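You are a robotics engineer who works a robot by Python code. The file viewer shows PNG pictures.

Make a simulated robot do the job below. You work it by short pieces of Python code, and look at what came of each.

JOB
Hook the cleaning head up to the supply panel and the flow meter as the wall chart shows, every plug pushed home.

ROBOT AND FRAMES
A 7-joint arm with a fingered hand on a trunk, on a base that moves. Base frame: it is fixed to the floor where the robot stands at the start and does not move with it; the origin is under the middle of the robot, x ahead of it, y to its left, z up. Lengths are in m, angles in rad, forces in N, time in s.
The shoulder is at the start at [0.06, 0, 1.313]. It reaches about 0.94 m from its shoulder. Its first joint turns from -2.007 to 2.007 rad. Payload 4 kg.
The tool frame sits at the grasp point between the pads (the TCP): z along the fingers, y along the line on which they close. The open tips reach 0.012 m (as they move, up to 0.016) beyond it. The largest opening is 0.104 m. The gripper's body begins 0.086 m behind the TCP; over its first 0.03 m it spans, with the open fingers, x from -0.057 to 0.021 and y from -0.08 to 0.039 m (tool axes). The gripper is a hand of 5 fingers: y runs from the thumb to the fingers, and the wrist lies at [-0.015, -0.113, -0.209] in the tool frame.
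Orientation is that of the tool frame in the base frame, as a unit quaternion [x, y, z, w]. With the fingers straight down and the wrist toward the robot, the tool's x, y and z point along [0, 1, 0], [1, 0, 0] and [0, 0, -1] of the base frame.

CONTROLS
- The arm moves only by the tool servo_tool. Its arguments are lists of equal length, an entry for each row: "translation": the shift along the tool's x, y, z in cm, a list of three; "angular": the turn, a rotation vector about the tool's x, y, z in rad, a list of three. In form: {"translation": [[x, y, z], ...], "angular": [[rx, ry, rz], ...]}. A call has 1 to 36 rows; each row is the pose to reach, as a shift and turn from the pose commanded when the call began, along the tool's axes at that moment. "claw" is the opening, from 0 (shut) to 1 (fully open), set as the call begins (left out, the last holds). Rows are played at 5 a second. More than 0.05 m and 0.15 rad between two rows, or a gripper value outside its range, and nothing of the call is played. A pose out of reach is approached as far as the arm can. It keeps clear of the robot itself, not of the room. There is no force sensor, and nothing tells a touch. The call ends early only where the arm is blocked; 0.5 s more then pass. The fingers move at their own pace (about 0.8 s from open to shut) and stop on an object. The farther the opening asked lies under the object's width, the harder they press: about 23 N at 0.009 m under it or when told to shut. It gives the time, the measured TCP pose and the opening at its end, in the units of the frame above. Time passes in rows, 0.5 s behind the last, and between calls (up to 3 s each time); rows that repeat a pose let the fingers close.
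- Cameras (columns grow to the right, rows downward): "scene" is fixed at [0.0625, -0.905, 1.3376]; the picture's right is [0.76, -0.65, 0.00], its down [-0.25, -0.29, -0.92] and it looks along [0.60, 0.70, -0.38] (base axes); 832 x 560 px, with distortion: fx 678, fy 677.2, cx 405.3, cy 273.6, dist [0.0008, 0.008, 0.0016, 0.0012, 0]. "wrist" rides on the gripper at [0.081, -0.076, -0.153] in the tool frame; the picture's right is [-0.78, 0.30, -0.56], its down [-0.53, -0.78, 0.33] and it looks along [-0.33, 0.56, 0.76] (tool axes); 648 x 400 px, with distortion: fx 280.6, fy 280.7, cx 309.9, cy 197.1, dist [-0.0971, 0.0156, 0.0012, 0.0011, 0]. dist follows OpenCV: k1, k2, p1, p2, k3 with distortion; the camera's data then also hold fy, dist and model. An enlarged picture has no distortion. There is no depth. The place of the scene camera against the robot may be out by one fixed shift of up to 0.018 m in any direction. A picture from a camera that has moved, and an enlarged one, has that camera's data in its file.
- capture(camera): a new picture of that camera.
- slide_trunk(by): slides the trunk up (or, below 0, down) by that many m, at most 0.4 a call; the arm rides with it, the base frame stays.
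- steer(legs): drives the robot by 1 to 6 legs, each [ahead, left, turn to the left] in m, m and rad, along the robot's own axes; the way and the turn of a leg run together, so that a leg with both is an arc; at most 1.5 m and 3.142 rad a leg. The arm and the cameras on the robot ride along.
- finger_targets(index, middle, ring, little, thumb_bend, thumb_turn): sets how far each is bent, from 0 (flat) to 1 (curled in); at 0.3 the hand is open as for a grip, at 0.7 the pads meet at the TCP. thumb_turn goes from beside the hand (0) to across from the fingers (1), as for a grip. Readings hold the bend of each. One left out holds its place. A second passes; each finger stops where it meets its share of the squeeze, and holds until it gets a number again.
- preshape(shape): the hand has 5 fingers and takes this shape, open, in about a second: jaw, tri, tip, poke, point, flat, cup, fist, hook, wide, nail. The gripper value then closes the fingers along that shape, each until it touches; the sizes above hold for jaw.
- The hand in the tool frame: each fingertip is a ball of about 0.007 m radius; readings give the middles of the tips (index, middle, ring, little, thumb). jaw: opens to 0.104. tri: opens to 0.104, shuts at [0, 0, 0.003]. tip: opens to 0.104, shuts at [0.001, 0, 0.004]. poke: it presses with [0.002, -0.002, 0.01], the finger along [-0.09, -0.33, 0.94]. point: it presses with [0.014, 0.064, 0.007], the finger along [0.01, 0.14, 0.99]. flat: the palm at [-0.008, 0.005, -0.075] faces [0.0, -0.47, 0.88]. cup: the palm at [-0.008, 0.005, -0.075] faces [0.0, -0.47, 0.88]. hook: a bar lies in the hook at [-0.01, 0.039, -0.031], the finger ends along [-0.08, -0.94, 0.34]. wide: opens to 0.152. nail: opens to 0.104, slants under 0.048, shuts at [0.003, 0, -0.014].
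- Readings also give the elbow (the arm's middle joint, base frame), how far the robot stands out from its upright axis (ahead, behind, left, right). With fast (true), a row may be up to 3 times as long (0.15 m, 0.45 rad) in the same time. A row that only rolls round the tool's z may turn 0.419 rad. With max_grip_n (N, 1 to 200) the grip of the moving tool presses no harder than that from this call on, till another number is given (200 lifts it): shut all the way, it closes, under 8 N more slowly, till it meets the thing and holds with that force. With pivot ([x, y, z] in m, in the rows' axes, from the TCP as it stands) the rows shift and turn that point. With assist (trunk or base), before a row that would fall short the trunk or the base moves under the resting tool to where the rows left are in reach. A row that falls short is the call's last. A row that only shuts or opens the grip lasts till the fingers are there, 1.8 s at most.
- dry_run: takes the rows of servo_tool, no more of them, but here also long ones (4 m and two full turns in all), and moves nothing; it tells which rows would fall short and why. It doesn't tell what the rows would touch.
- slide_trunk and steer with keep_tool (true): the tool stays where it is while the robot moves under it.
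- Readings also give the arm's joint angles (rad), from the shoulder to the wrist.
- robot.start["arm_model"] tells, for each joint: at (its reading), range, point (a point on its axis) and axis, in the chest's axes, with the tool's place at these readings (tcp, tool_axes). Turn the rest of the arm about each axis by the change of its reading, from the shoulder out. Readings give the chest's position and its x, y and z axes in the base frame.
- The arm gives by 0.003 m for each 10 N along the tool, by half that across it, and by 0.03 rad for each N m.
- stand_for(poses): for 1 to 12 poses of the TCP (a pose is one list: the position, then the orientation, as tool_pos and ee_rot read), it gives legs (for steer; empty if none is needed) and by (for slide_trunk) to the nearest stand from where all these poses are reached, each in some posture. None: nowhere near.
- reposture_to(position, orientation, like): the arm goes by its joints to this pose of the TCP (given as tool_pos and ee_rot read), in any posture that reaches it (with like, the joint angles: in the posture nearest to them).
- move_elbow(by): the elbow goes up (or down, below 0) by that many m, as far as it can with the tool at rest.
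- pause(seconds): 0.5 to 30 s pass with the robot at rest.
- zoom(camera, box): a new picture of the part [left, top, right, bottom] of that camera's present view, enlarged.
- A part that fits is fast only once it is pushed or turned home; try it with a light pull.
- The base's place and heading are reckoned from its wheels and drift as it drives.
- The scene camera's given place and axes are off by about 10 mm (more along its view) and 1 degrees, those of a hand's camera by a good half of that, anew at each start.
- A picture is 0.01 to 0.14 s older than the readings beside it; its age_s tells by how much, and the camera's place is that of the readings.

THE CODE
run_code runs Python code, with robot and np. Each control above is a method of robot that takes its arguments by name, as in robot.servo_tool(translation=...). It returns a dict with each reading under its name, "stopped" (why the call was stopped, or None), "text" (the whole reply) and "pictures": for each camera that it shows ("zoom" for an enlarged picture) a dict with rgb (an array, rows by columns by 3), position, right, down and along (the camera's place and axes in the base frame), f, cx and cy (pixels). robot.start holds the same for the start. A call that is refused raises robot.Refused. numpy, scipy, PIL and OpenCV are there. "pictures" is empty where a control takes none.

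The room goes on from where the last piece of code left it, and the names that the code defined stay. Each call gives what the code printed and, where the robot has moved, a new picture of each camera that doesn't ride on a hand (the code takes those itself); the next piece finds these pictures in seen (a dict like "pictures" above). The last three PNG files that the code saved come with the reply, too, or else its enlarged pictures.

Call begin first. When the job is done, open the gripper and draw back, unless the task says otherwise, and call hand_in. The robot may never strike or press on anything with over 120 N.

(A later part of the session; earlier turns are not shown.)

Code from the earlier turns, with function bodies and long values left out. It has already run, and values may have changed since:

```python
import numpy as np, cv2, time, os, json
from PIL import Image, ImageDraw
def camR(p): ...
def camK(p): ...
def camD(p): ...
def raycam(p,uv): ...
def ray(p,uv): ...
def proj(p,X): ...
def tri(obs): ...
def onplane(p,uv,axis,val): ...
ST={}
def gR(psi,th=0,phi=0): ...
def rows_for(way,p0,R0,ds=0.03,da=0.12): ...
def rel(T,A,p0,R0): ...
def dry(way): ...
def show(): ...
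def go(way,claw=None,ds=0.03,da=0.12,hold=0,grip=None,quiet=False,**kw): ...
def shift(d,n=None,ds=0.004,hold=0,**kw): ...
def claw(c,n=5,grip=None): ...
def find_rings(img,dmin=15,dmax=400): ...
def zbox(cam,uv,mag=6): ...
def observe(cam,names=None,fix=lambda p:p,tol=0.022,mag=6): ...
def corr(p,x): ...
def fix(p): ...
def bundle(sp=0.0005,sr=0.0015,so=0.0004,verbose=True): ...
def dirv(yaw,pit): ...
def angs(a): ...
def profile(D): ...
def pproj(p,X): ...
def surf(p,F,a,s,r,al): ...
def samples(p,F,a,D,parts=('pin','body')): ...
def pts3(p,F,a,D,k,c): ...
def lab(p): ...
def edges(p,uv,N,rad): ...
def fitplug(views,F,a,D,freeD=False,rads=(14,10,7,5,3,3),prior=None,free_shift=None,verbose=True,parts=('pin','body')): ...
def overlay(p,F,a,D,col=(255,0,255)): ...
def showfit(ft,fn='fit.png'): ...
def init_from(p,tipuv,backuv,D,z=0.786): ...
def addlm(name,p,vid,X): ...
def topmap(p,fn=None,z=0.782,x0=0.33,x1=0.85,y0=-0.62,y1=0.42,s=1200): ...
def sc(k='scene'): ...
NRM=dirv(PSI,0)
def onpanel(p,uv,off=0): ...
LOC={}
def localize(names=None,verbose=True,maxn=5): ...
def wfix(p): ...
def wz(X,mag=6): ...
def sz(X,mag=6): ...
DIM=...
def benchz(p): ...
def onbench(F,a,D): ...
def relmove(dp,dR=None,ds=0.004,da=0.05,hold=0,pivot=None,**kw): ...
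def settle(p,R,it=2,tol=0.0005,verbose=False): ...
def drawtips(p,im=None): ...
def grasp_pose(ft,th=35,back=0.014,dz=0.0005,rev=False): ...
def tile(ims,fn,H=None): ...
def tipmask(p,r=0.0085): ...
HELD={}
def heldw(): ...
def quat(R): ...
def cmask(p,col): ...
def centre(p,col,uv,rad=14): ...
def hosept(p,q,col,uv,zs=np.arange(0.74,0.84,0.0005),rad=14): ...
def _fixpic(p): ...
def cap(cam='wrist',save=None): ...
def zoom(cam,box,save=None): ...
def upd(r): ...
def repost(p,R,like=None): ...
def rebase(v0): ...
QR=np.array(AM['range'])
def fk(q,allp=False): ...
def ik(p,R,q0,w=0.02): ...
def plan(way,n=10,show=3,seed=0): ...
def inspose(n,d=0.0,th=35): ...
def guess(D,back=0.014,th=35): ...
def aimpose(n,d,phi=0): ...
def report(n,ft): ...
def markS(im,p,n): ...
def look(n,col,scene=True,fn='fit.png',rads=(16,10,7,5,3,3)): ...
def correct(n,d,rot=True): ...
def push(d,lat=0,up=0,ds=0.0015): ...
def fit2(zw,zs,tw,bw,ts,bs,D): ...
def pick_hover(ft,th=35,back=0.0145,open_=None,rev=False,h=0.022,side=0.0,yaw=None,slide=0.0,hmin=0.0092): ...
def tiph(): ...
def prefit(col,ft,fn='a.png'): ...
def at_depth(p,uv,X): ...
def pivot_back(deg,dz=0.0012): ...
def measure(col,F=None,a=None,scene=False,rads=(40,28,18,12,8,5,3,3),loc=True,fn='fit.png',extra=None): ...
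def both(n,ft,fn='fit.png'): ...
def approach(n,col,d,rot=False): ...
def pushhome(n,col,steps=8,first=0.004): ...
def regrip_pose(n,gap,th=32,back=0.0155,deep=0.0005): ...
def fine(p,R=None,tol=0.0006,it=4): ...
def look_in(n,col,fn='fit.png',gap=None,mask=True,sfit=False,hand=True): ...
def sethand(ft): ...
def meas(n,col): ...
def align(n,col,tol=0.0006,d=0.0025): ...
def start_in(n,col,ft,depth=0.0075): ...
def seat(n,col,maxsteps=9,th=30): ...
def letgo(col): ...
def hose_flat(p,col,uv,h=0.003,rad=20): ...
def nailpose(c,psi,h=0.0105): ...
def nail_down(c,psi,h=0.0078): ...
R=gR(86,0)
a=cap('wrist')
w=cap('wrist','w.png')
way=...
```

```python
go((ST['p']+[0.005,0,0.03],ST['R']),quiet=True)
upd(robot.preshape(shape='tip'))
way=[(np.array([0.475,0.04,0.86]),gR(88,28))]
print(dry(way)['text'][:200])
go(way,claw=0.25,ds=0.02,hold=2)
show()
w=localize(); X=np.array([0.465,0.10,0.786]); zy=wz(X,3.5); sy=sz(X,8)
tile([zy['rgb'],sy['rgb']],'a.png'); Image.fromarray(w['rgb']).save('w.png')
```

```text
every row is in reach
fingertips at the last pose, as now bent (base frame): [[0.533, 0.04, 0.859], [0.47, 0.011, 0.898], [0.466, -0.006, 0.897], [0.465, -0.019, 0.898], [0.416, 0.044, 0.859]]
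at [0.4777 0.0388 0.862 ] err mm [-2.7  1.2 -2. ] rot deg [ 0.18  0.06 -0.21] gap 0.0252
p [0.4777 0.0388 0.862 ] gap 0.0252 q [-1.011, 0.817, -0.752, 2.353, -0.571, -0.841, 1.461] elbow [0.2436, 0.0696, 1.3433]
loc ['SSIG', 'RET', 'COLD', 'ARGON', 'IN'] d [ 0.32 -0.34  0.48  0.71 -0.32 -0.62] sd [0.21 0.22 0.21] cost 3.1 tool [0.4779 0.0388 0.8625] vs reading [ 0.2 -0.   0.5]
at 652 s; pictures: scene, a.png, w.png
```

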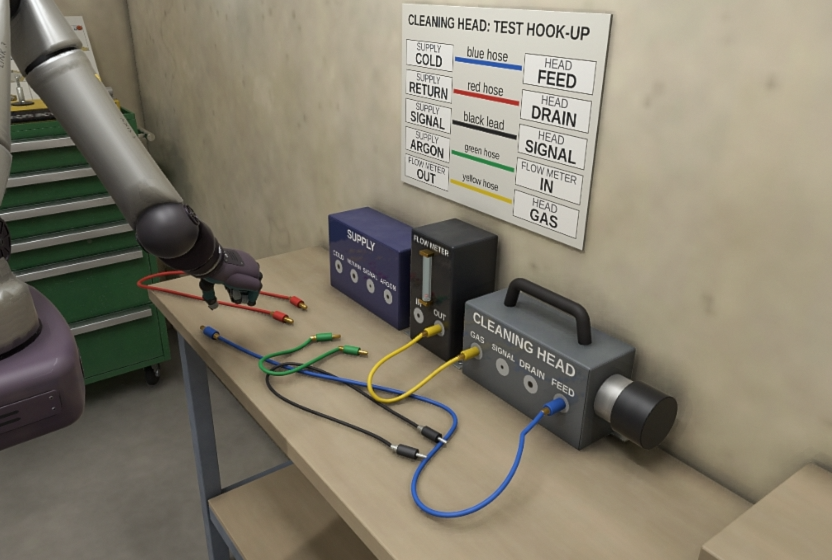

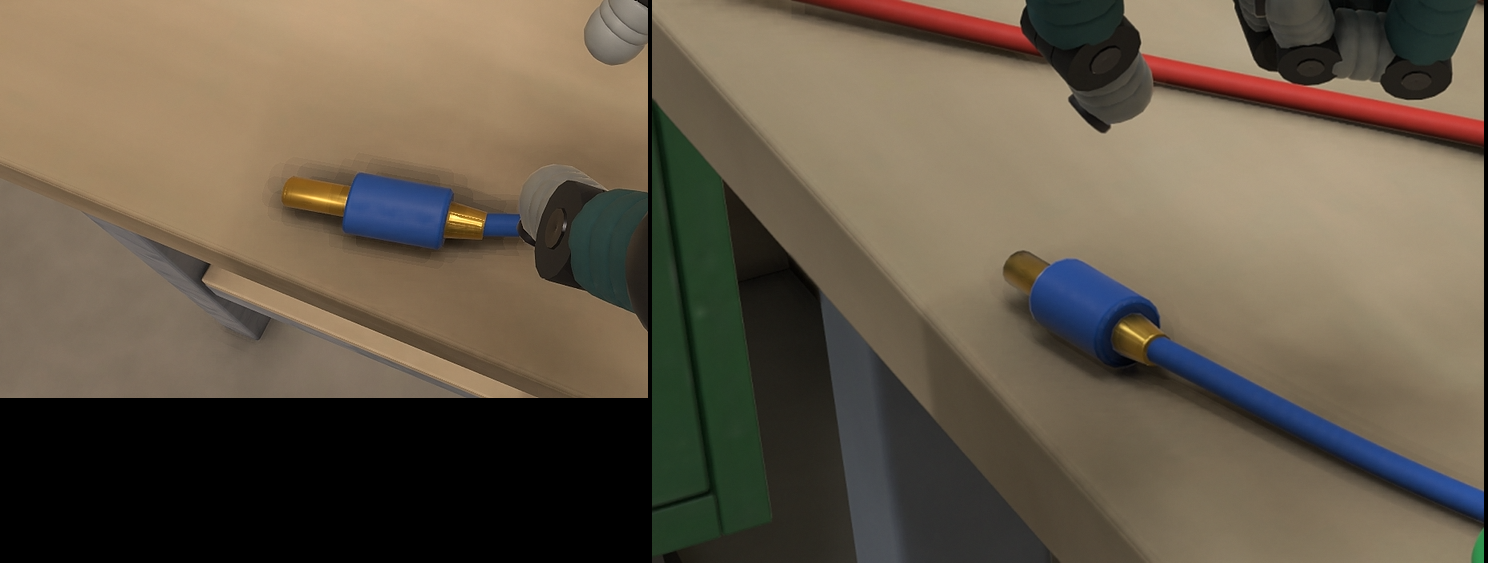

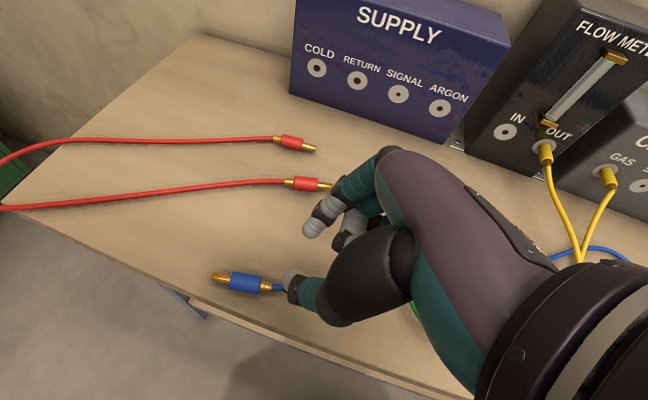

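```python
D=DIM['blue']
f=fit2(zy,sy,(283,191),(486,226),(1015-652,265),(1158-652,349),D)
showfit(f,'fit.png')
gp,R=pick_hover(f,th=30,open_=0.25,back=0.016,hmin=0.0088)
f=prefit('blue',f)
```

```text
tri [ 0.1  0.2 54.7]
F [0.4624 0.0953 0.7871] yaw,pitch [97.4  0.7] D [ 7.8999 26.      3.9    17.9   ] inl [(0, 'pin', 57, 57), (0, 'body', 131, 132), (1, 'pin', 35, 42), (1, 'body', 120, 127)] sd [0.07 0.09 0.11 0.07 0.11] shifts [ 0.21 -0.08  0.02 -0.21  0.08 -0.02]
at [0.464  0.0767 0.8124] err mm [0.8 0.5 0.2] rot deg [-0.13 -0.1  -0.05] gap 0.0264
hover err [ -1.1  -0.7 -11.2]
low err [ 1.9 -1.3 -3.3]
down err [-1.3  0.2 -1.6] gap 0.0274 tip heights [10. 11.]
in hand: F [13.5 -1.2 13.7] lean 29.9 side 0.2 s=-16.4 below pads 0.7 y -1.3 gap 0.0274
at 657 s; pictures: scene, fit.png, a.png
```

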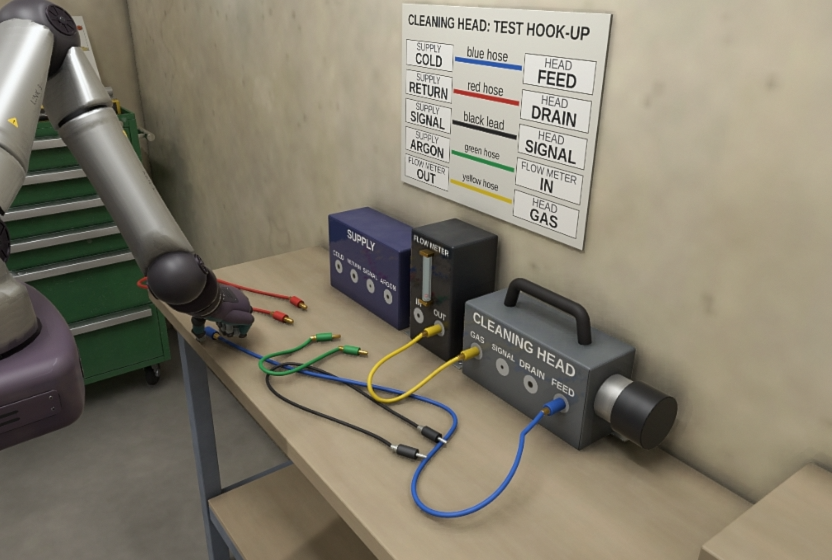

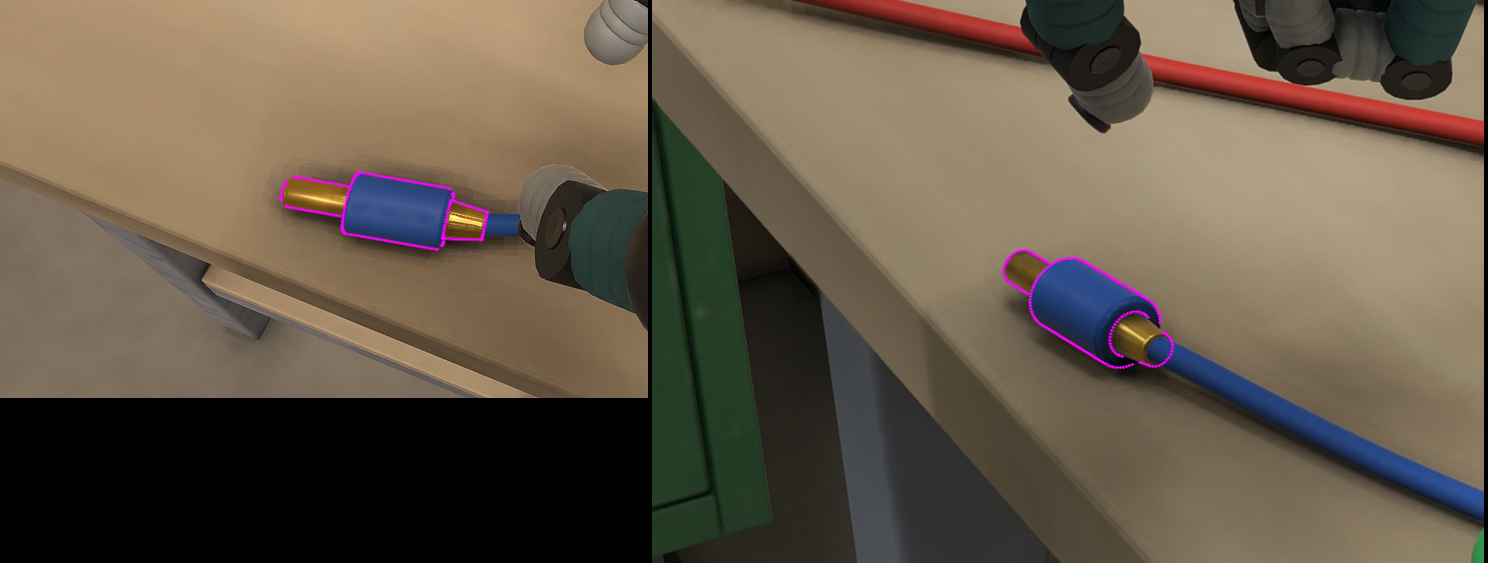

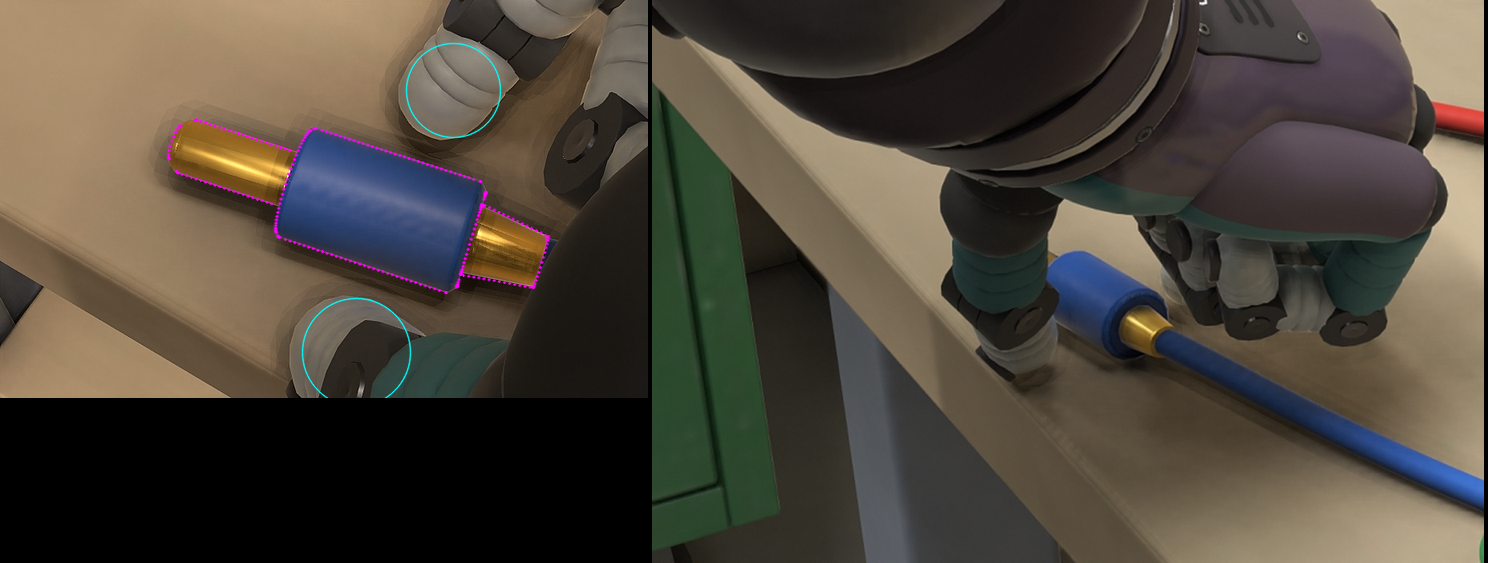

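```python
claw(0,n=8,grip=6)
z0=ST['p'][2]
relmove([0,0,0.006],hold=2,max_grip_n=10)
ft=measure('blue',fn=None)
def placepose(J,psi,th=30,dz=0.0):
    """tool pose that puts the held plug's ferrule end at xy J with heading psi, at bench height + dz"""
    R=gR(psi,th);D=HELD['D'];Jt=HELD['F']-HELD['a']*(D[1]+0.010);ct=HELD['F']-HELD['a']*D[1]/2
    p=np.array([J[0],J[1],0.0])-R@Jt;p[2]=benchz(p)+D[0]+dz-(R@ct)[2]
    return p,R
way=[placepose((0.480,0.060),70,dz=0.006),placepose((0.490,0.056),35,dz=0.006)]
print(way[-1][0],z0,dry(way)['text'][:100])
go(way,ds=0.006,da=0.06,hold=2)
ft=measure('blue',fn=None)
p,R=placepose((0.490,0.056),35,dz=0.0008); print(p-LOC['tp'])
relmove(p-LOC['tp'],ds=0.003,hold=2)
claw(0.25,n=5)
relmove([0,0,0.05],ds=0.01,hold=2)
topmap(cap('scene'),'map.png'); w=cap('wrist','w.png')
```

```text
gap 0.0084 tips [[0.0022, 0.0118, 0.005], [-0.0096, -0.0031, -0.0576], [0.0011, -0.0142, 0.0026]] p [0.4669 0.0769 0.7921]
inl 0.77 in hand: F [13.4 -3.  14.8] lean 30.3 side -0.5 s=-16.8 below pads 1.6 y -2.9 gap 0.0075
[0.5055 0.0636 0.7989] 0.7921475061969983 every row is in reach
fingertips at the last pose, as now bent (base frame): [[0.512, 0.06, 0.796], 
at [0.5055 0.0645 0.8007] err mm [ 0.  -0.9 -1.9] rot deg [ 0.16 -0.04 -0.14] gap 0.0077
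inl 0.74 in hand: F [13.6 -2.1 14.9] lean 30.0 side 0.6 s=-17.0 below pads 1.7 y -2.3 gap 0.0077
[-0.0001 -0.0009 -0.0069]
gap 0.028 tips [[0.0, 0.0204, 0.0036], [-0.009, -0.0031, -0.0469], [0.0, -0.0197, 0.0016]] p [0.5054 0.0643 0.7937]
at 670 s; pictures: scene, map.png, w.png
```

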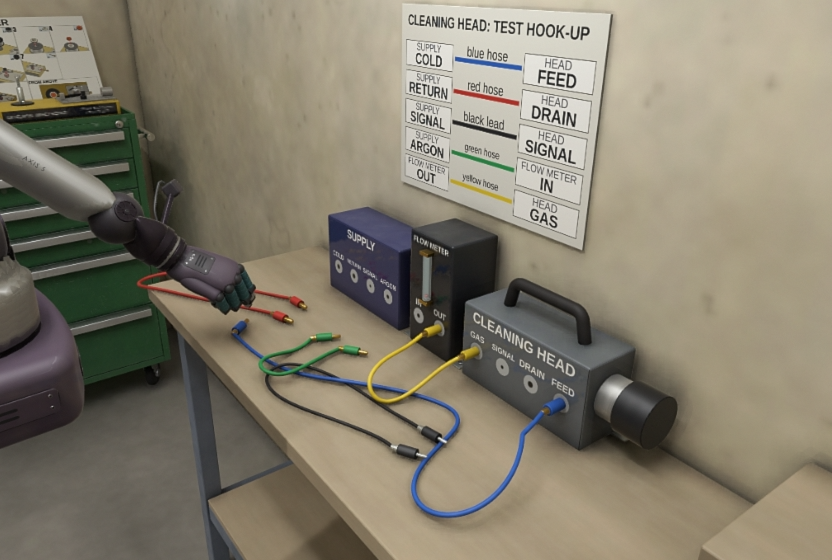

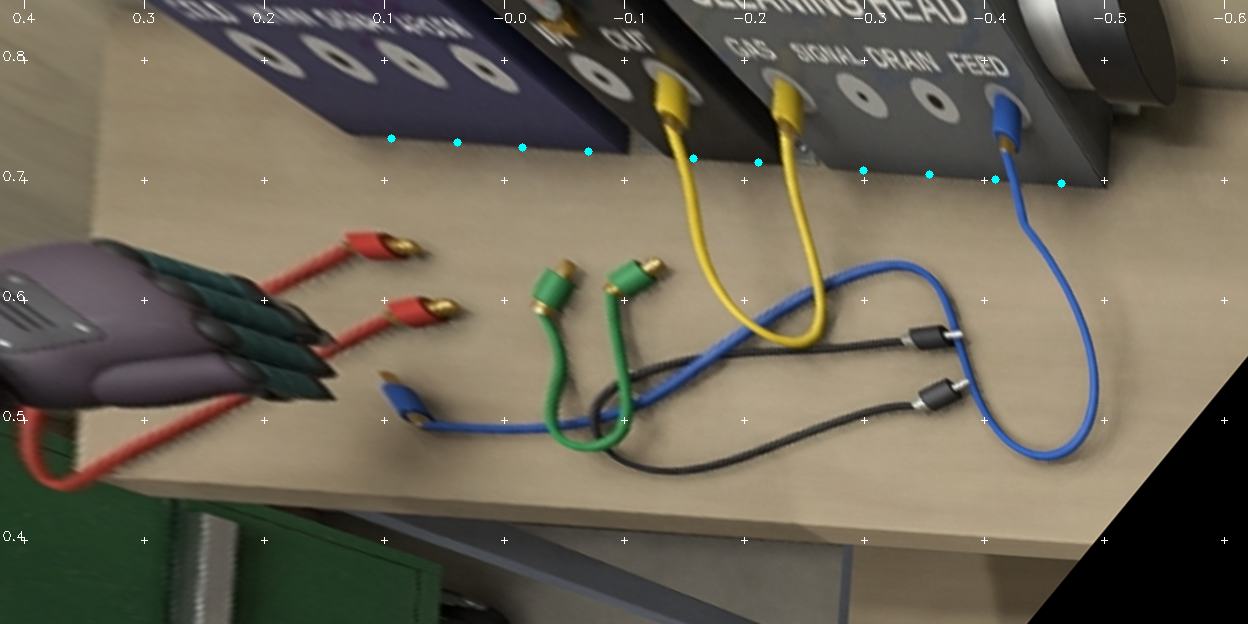

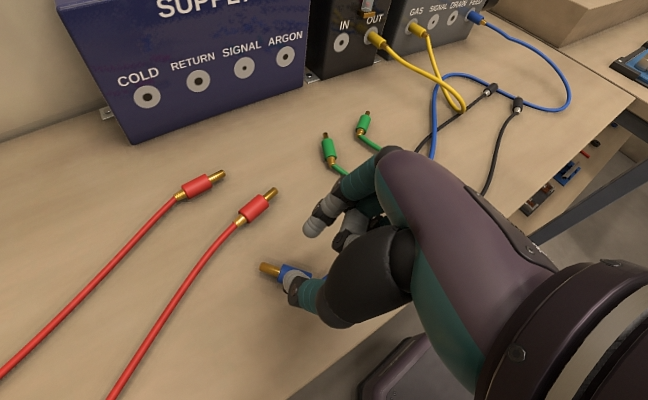

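```python
show()
upd(robot.move_elbow(by=0.1))
way=[(np.array([0.53,0.0,0.87]),gR(10,28)),(np.array([0.585,-0.085,0.845]),gR(-48,30))]
print(dry(way)['text'][:200])
go(way,claw=0.2,ds=0.02,da=0.1,hold=2);show()
w=localize(); X=np.array([0.62,-0.105,0.786]); zy=wz(X,3.5); sy=sz(X,8)
tile([zy['rgb'],sy['rgb']],'a.png'); Image.fromarray(w['rgb']).save('w.png')
```

```text
p [0.5057 0.0645 0.8431] gap 0.0281 q [-1.62, 1.147, -0.96, 2.114, 0.756, 0.058, 1.504] elbow [0.0906, 0.1728, 1.2472]
NOTE: out of reach, approached as far as the arm can: row 1
every row is in reach
fingertips at the last pose, as now bent (base frame): [[0.569, -0.098, 0.841], [0.563, -0.058, 0.881], [0.555, -0.042, 0.882], [0.546, -0.032, 0.881], [0.599, -0.07, 0.843]]
at [ 0.5841 -0.084   0.8448] err mm [ 0.9 -1.   0.2] rot deg [-0.25  0.22  0.23] gap 0.0191
p [ 0.5841 -0.084   0.8448] gap 0.0191 q [-0.962, 1.25, -0.874, 1.4, 0.195, 1.236, 2.829] elbow [0.2951, 0.1263, 1.2099]
loc ['IN', 'HSIG', 'DRAIN'] d [ 0.44  0.08 -0.38  0.43 -0.08 -0.15] sd [0.17 0.11 0.25] cost 0.9 tool [ 0.5839 -0.0852  0.8449] vs reading [-0.2 -1.2  0. ]
at 675 s; pictures: scene, a.png, w.png
```

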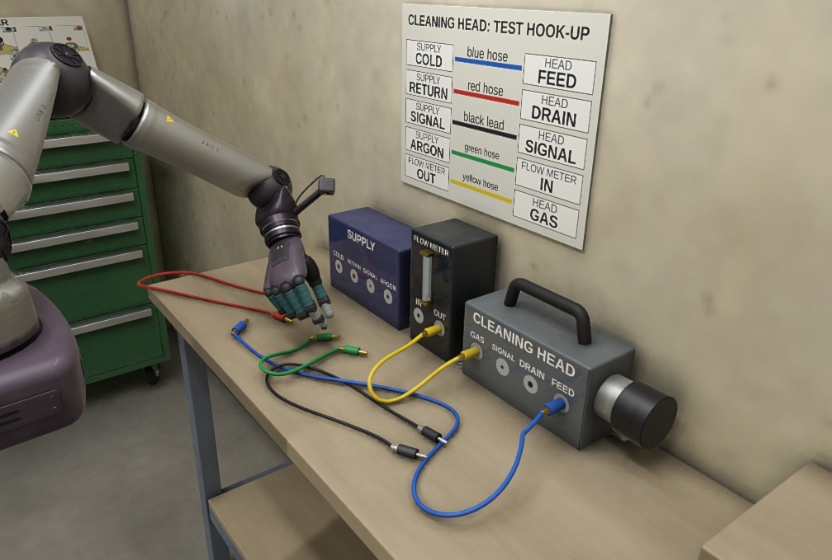

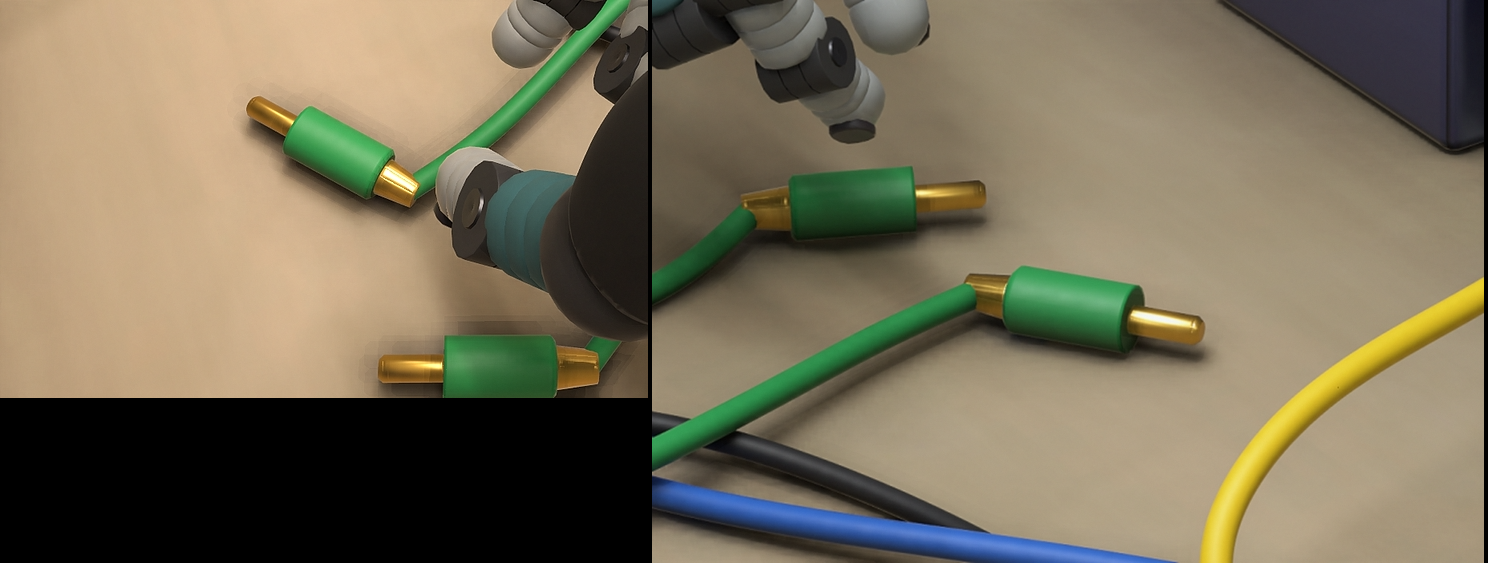

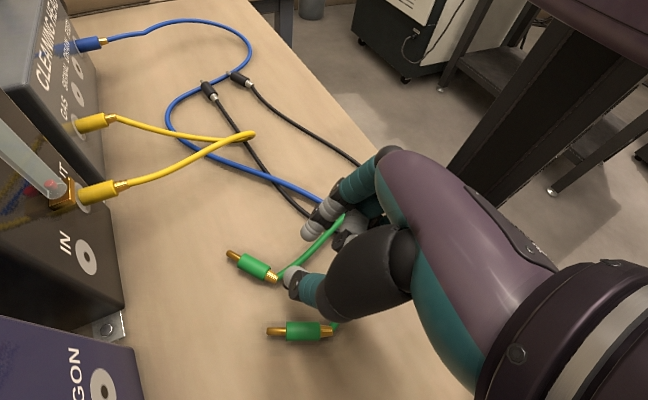

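```python
D=DIM['green']
f=fit2(zy,sy,(249,102),(415,193),(1203-652,331),(970-652,291),D)
showfit(f,'fit.png')
print(QR)
y_=angs(f['a'])[0]
gp,R=grasp_pose(f,th=30,back=0.016)
way=[(gp+[0,0,0.02],R),(gp,R),(gp+[0,0,0.02],R),(np.array([0.64,-0.14,0.83]),gR(-20,30)),inspose('IN',0.03,30),inspose('IN',0.0,32)]
print(dry(way)['text'][:600]); Q=plan(way,n=6)
```

```text
tri [ 0.2  0.2 50.9]
F [ 0.6213 -0.1245  0.7853] yaw,pitch [-58.1  -0.2] D [ 6.9  26.    2.92 15.1 ] inl [(0, 'pin', 43, 43), (0, 'body', 116, 116), (1, 'pin', 45, 48), (1, 'body', 125, 129)] sd [0.06 0.07 0.08 0.06 0.07] shifts [ 0.12 -0.07  0.02 -0.12  0.07 -0.02]
[[-1.9548  1.9548]
 [-0.3142  2.7053]
 [-2.5656  2.5656]
 [ 0.0349  2.6529]
 [-2.8623  2.8623]
 [-2.0071  2.0071]
 [-3.002   3.002 ]]
every row is in reach
fingertips at the last pose, as now bent (base frame): [[0.701, -0.173, 0.835], [0.668, -0.15, 0.874], [0.65, -0.146, 0.872], [0.637, -0.144, 0.871], [0.703, -0.138, 0.836]]
score 0.30 margin 0.45 [-0.15  1.23  0.36  1.18  2.29 -1.55  0.39] -> [-0.1   0.99  0.17  1.56  1.71 -0.91  0.  ] elbow [ 0.44 -0.1   1.22] [ 0.4  -0.11  1.29]
score 0.30 margin 0.45 [-0.14  1.23  0.37  1.18  2.29 -1.56  0.39] -> [-0.1   0.99  0.17  1.56  1.71 -0.91  0.  ] elbow [ 0.44 -0.1   1.22] [ 0.4  -0.11  1.29]
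score 0.05 margin 0.23 [-0.89  1.53 -1.13  1.18  0.56  1.43  2.75] -> [-0.85  1.29 -0.96  1.56  0.19  0.43  2.16] elbow [0.33 0.13 1.12] [0.33 0.11 1.2 ]
at 675 s; pictures: scene, fit.png
```

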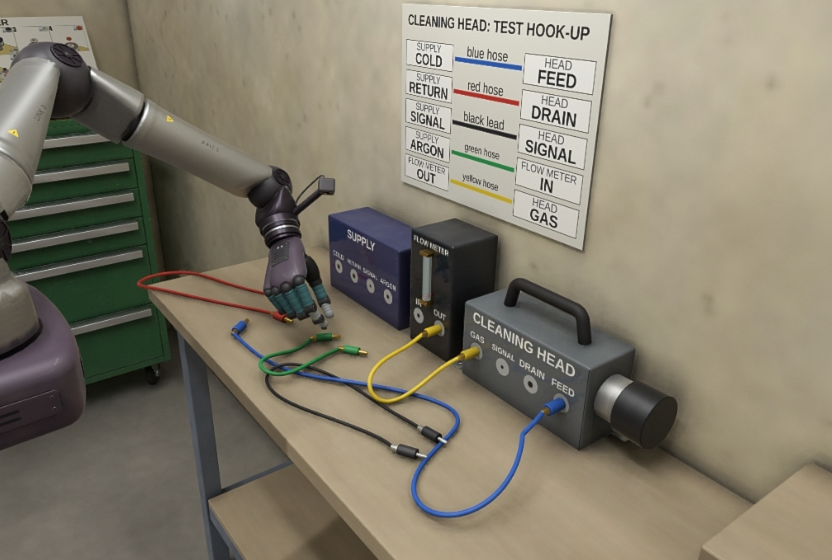

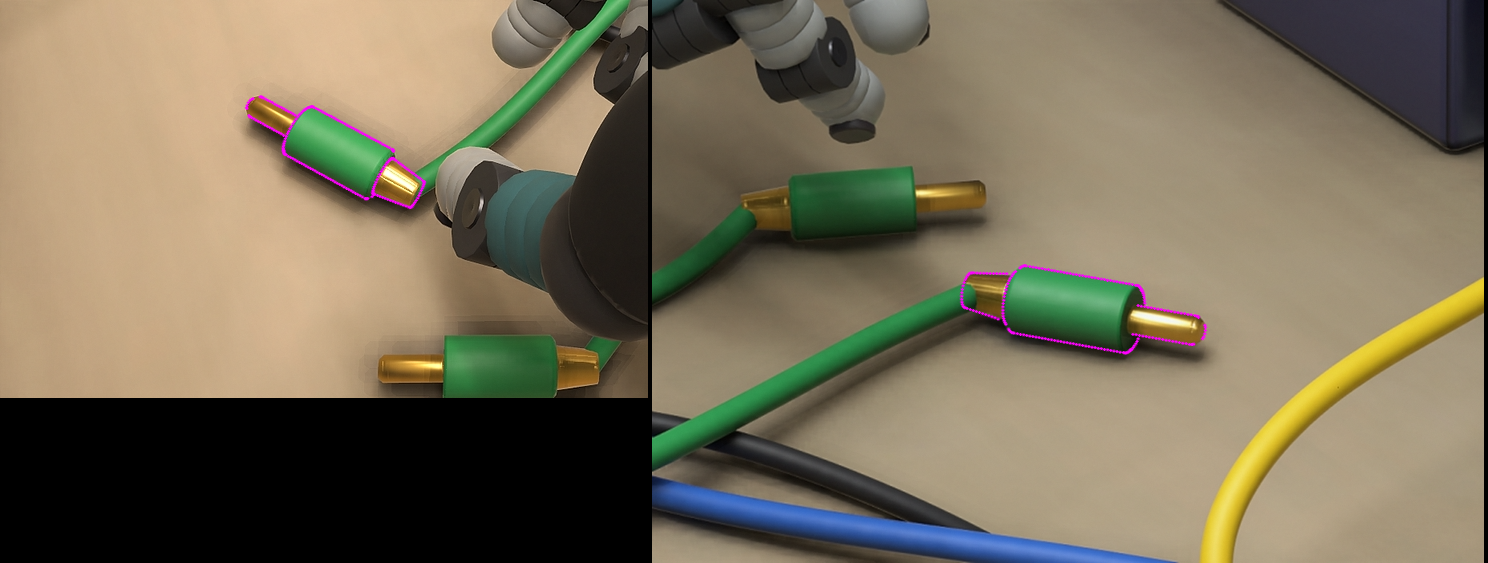

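```python
gp,R=pick_hover(f,th=30,open_=0.2,back=0.016,hmin=0.0088)
f=prefit('green',f);show()
```

```text
at [ 0.6117 -0.1098  0.8125] err mm [-0.   0.8 -0.3] rot deg [ 0.16 -0.14 -0.18] gap 0.0191
hover err [ -0.4  -1.2 -12.7]
low err [ 0.3  1.2 -3.2]
down err [ 0.3  0.  -1.6] gap 0.0204 tip heights [10.1 11.1]
in hand: F [12.8 -0.4 14.6] lean 30.4 side 0.2 s=-16.2 below pads 1.7 y -0.5 gap 0.0204
p [ 0.6115 -0.1101  0.7919] gap 0.0204 q [-0.787, 1.415, -0.84, 1.155, 0.269, 1.353, 2.929] elbow [0.3504, 0.1002, 1.1556]
at 680 s; pictures: scene, a.png
```

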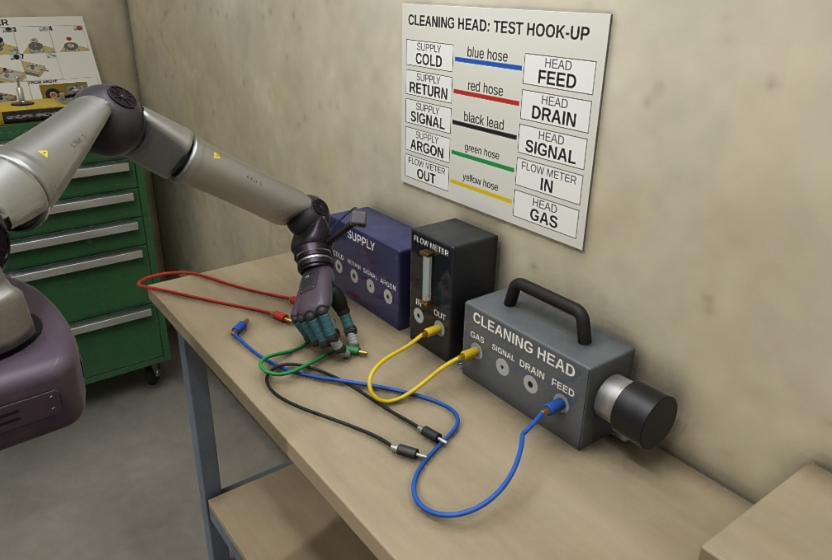

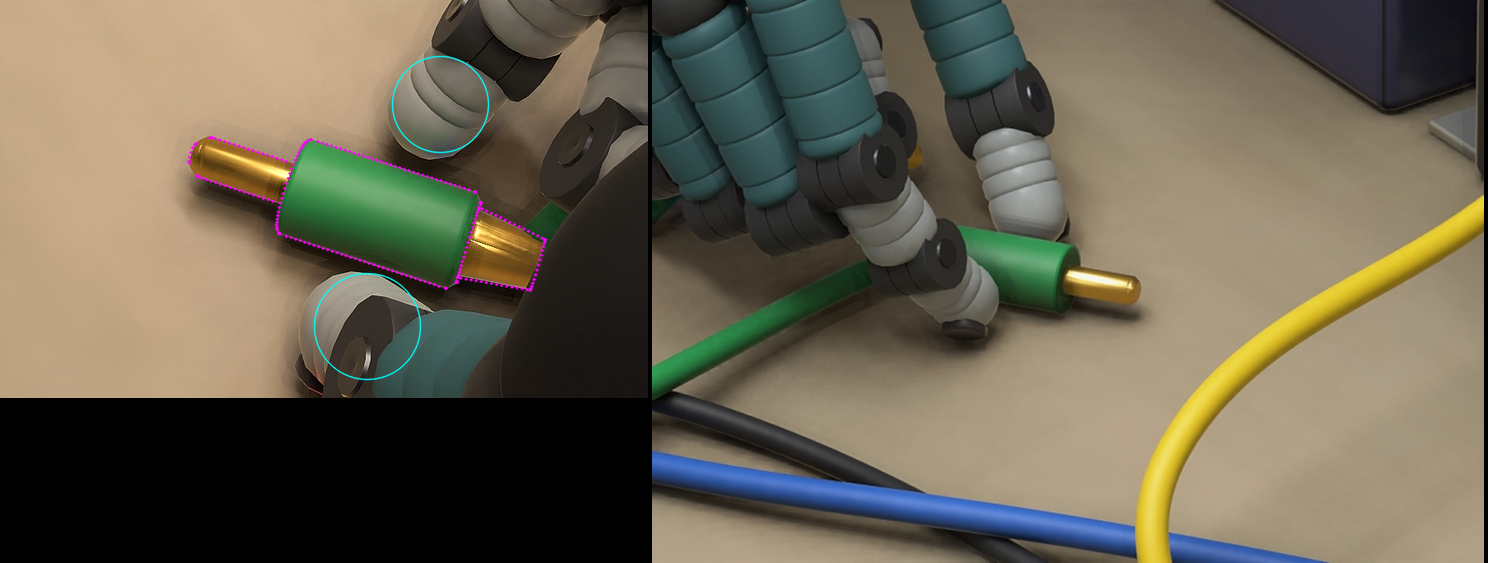

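```python
claw(0,n=8,grip=6)
relmove([0,0,0.008],hold=2,max_grip_n=11)
ft=measure('green',extra=[sz(heldw()[0],8)['rgb']])
```

```text
gap 0.0068 tips [[0.002, 0.01, 0.0045], [-0.0086, -0.0026, -0.057], [0.0017, -0.014, 0.0041]] p [ 0.6139 -0.1087  0.7922]
inl 0.70 in hand: F [11.7 -1.9 15.3] lean 31.0 side -3.1 s=-15.8 below pads 2.7 y -1.1 gap 0.0079
at 684 s; pictures: scene, fit.png
```

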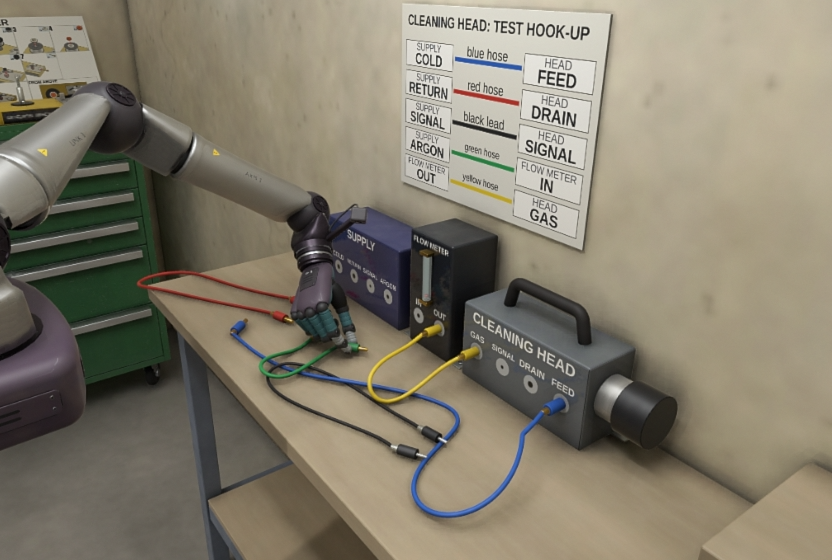

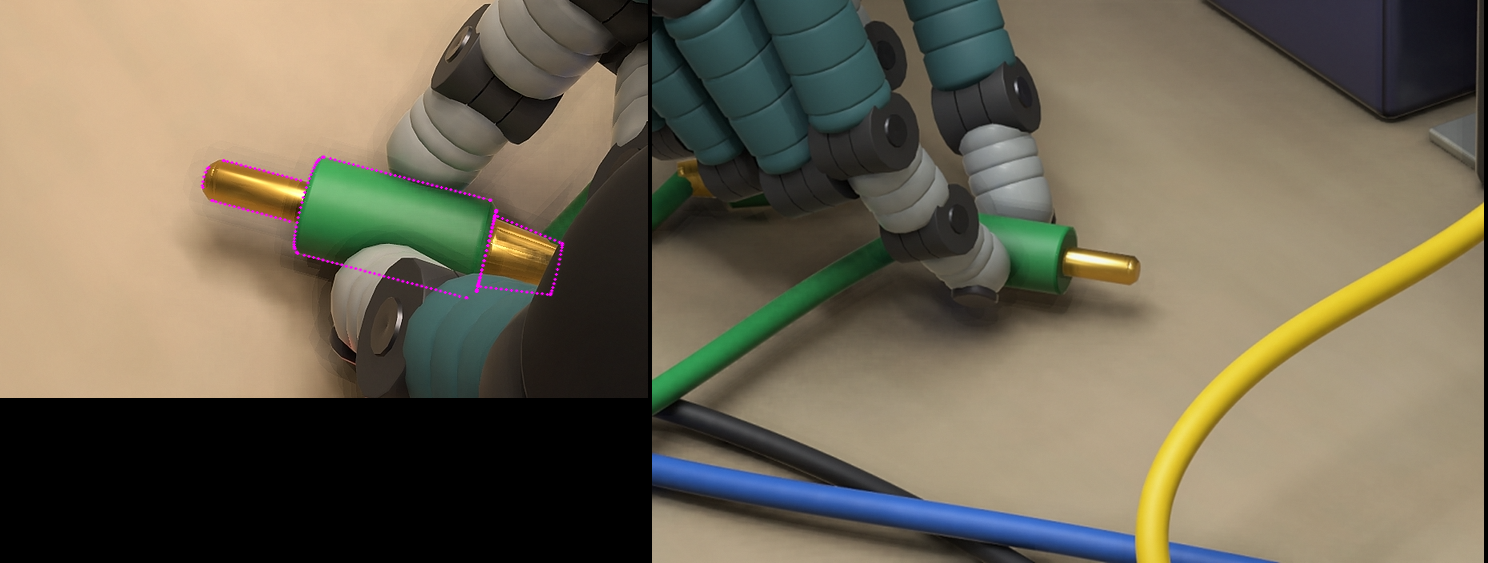

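```python
pa,Ra=aimpose('IN',0.016)
way=[(np.array([0.620,-0.125,0.815]),gR(-30,30)),(pa-NRM*0.02-[0,0,0.006],Ra),(pa,Ra)]
print(pa,dry(way)['text'][:100])
go(way,ds=0.007,da=0.06,hold=2);show()
ft=meas('IN','green');both('IN',ft)
w=cap('wrist','w.png')
```

```text
[ 0.6688 -0.1559  0.8403] every row is in reach
fingertips at the last pose, as now bent (base frame): [[0.667, -0.166, 0.838]
at [ 0.6666 -0.1564  0.8404] err mm [ 2.2  0.6 -0.2] rot deg [-0.38 -0.09  0.01] gap 0.0079
p [ 0.6666 -0.1564  0.8404] gap 0.0079 q [-0.873, 1.197, -0.885, 1.653, -0.017, 0.45, 2.356] elbow [0.3156, 0.1039, 1.23]
inl 0.70 in hand: F [12.4 -1.4 15.5] lean 29.7 side -0.3 s=-16.3 below pads 2.9 y -1.3 gap 0.0079
IN: tip 17.24 mm short, left -1.97 up 0.31 | axis at face left -2.84 up 0.67 | yaw -2.9 pitch 1.2 | body gap 32.31
at 688 s; pictures: scene, fit.png, w.png
```

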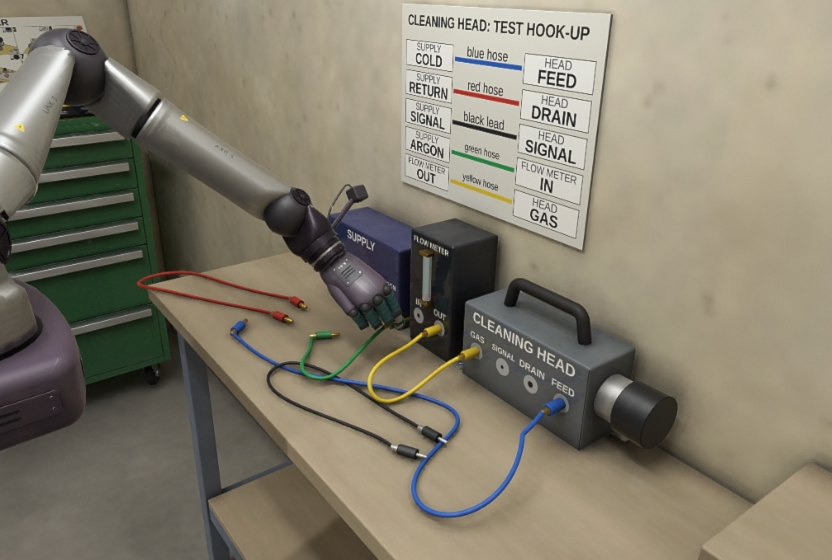

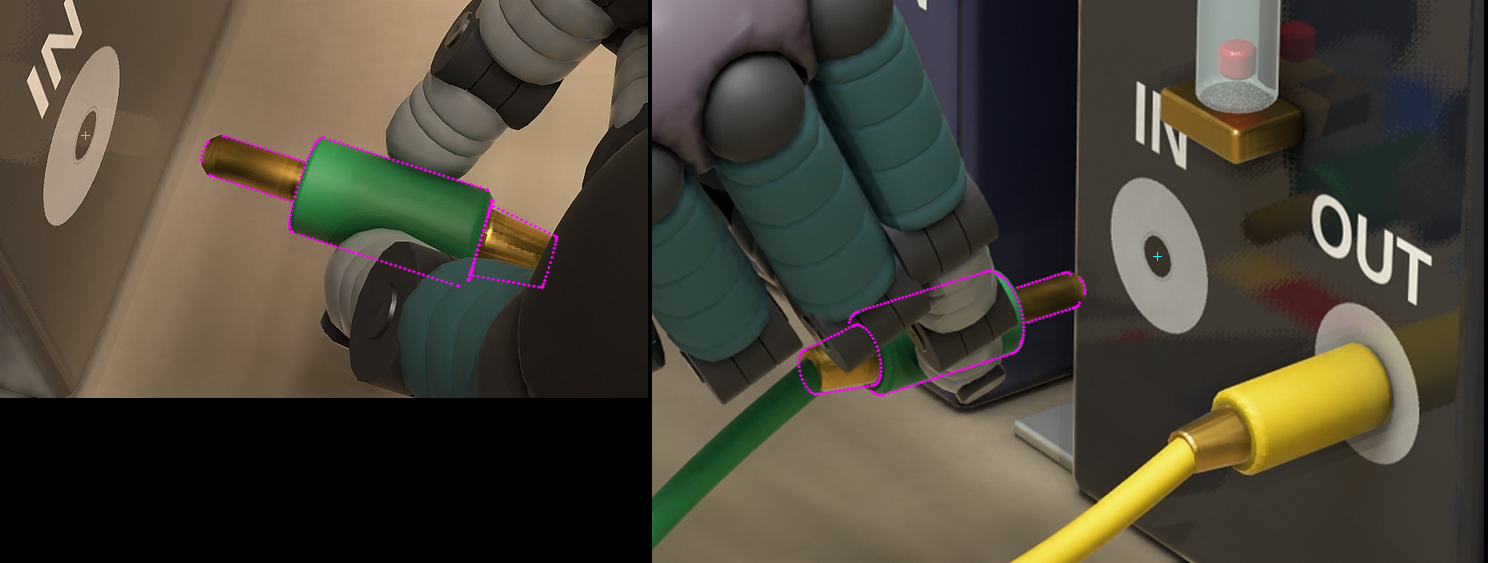

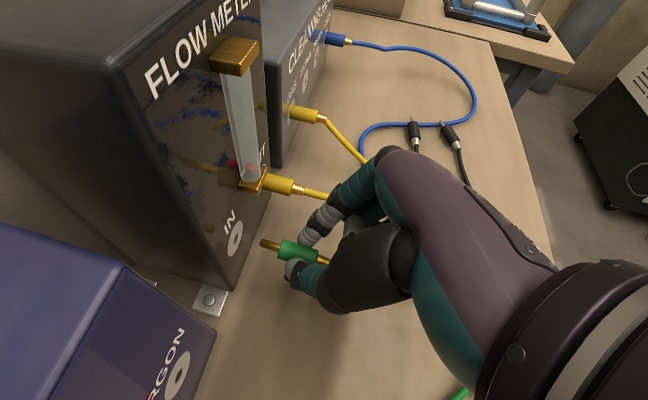

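```python
ft=align('IN','green')
ft=start_in('IN','green',ft)
```

```text
inl 0.70 in hand: F [12.4 -1.4 15.5] lean 29.8 side -0.2 s=-16.2 below pads 2.9 y -1.3 gap 0.0079
IN: tip 17.24 mm short, left -1.99 up 0.27 | axis at face left -2.87 up 0.59 | yaw -2.9 pitch 1.1 | body gap 32.32
inl 0.68 in hand: F [12.2 -1.3 15.8] lean 30.2 side -0.1 s=-16.3 below pads 3.1 y -1.2 gap 0.0079
IN: tip 5.75 mm short, left -0.87 up -0.45 | axis at face left -0.90 up -0.47 | yaw -0.3 pitch -0.2 | body gap 20.85
inl 0.64 in hand: F [12.3 -1.1 15.8] lean 30.1 side 0.2 s=-16.3 below pads 3.1 y -1.2 gap 0.0076
IN: tip 2.41 mm short, left -0.40 up -0.06 | axis at face left -0.43 up -0.06 | yaw -0.5 pitch -0.0 | body gap 17.51
in hand: F [18.1 -1.8 20. ] lean 30.3 side -0.3 s=-23.5 below pads 3.8 y -1.7 gap 0.0
IN: tip -14.42 mm short, left -0.01 up -0.05 | axis at face left -0.00 up 0.00 | yaw -0.0 pitch -0.2 | body gap 0.68
   inl 0.08 tool depth -26.4 left -1.7 up 8.3 tips [[0.0024, 0.0034, 0.0045], [0.0003, -0.0084, 0.0038]]
at 693 s; pictures: scene, al.png, fit.png
```

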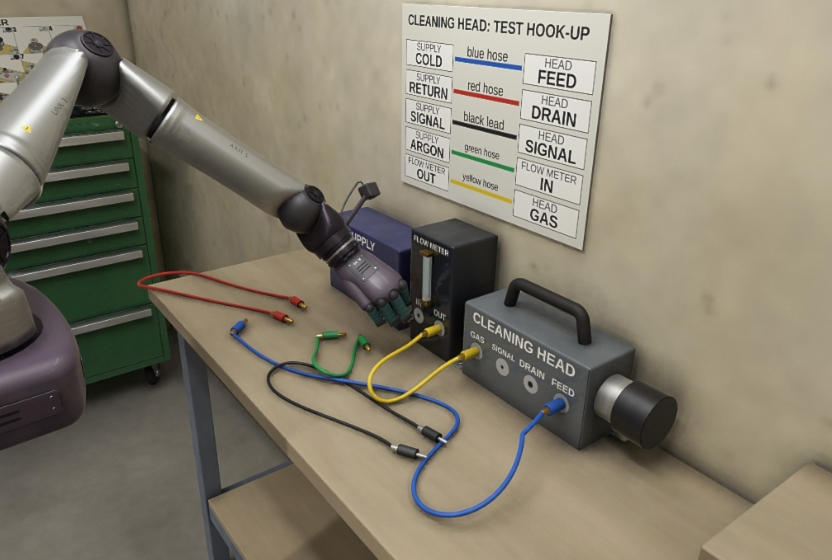

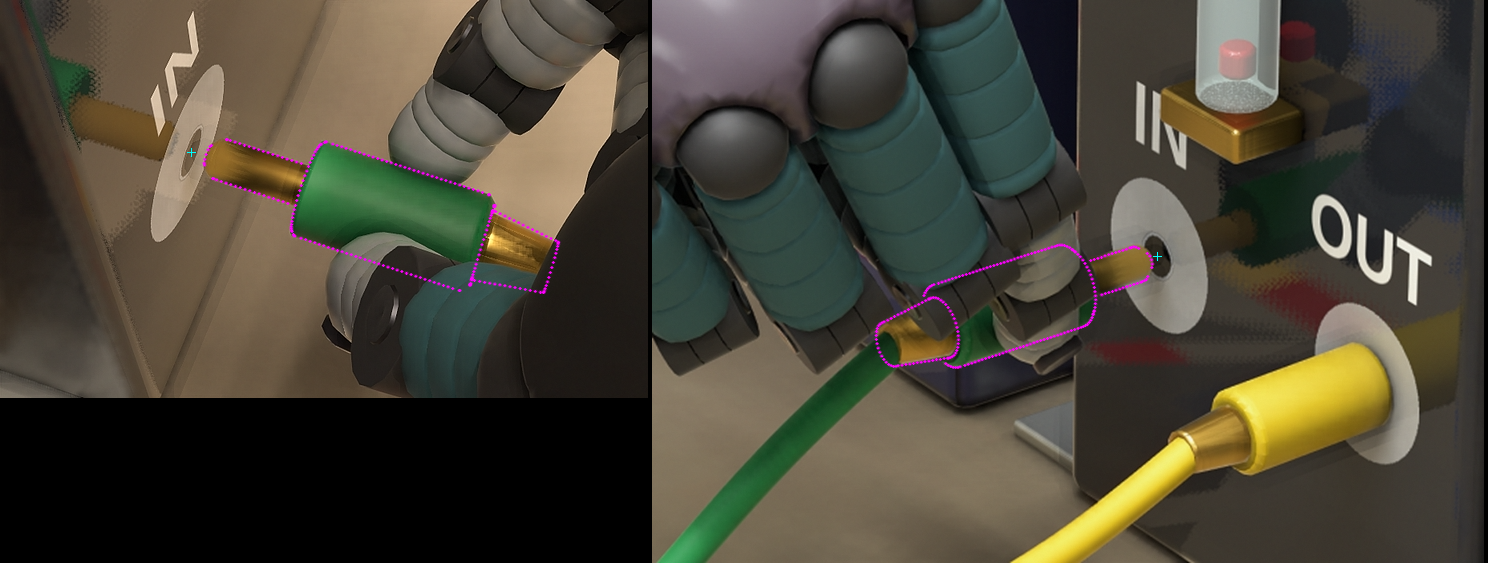

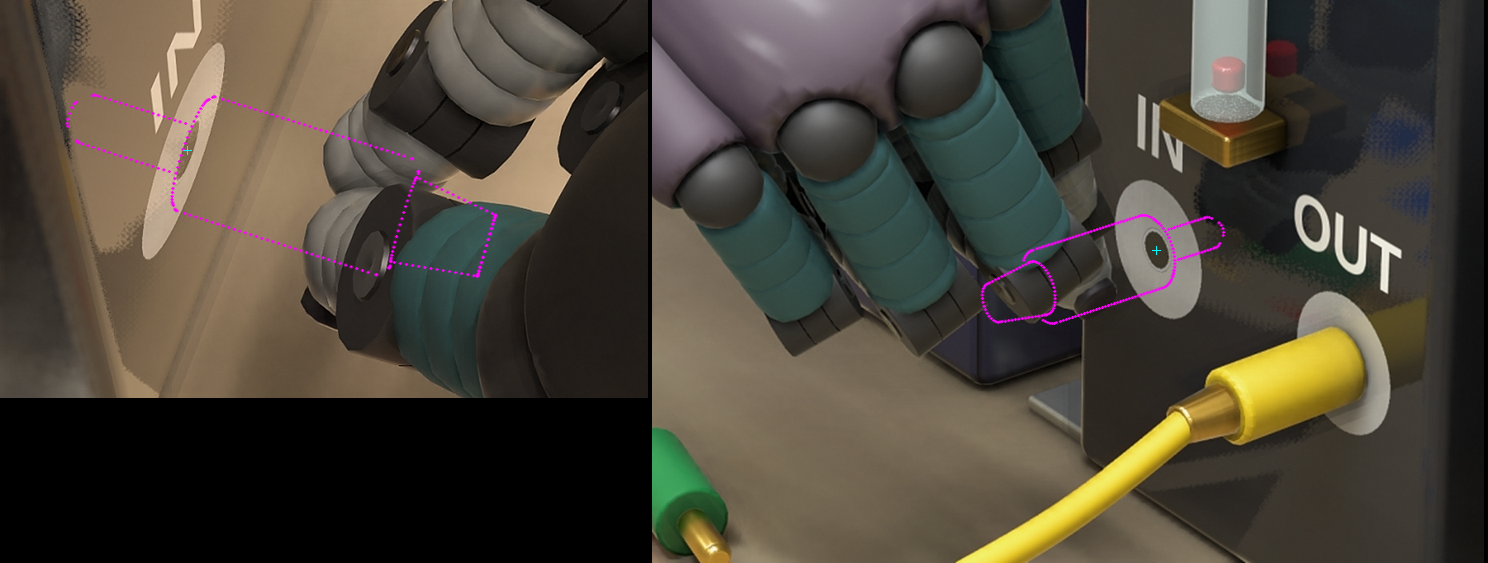

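```python
relmove(-NRM*0.05+[0,0,0.01],ds=0.01,claw=0.2)
way=[(np.array([0.60,-0.07,0.86]),gR(-25,25))]
go(way,ds=0.02,hold=2);show()
w=localize(); X=np.array([0.61,-0.09,0.786]); zy=wz(X,2.5); sy=sz(X,6)
tile([zy['rgb'],sy['rgb']],'a.png'); Image.fromarray(w['rgb']).save('w.png');topmap(cap('scene'),'map.png');
```

```text
at [ 0.5993 -0.0703  0.8624] err mm [ 0.7  0.3 -2.4] rot deg [-0.41 -0.06  0.25] gap 0.0205
p [ 0.5993 -0.0703  0.8624] gap 0.0205 q [-1.028, 1.134, -0.864, 1.553, 0.079, 0.974, 2.539] elbow [0.2705, 0.1275, 1.2513]
loc ['SSIG', 'ARGON', 'IN', 'HSIG', 'DRAIN'] d [ 0.35  0.27 -0.45  1.64 -0.14 -0.1 ] sd [0.14 0.08 0.14] cost 6.7 tool [ 0.5984 -0.0708  0.8612] vs reading [-0.9 -0.5 -1.3]
at 697 s; pictures: scene, a.png, w.png, map.png
```

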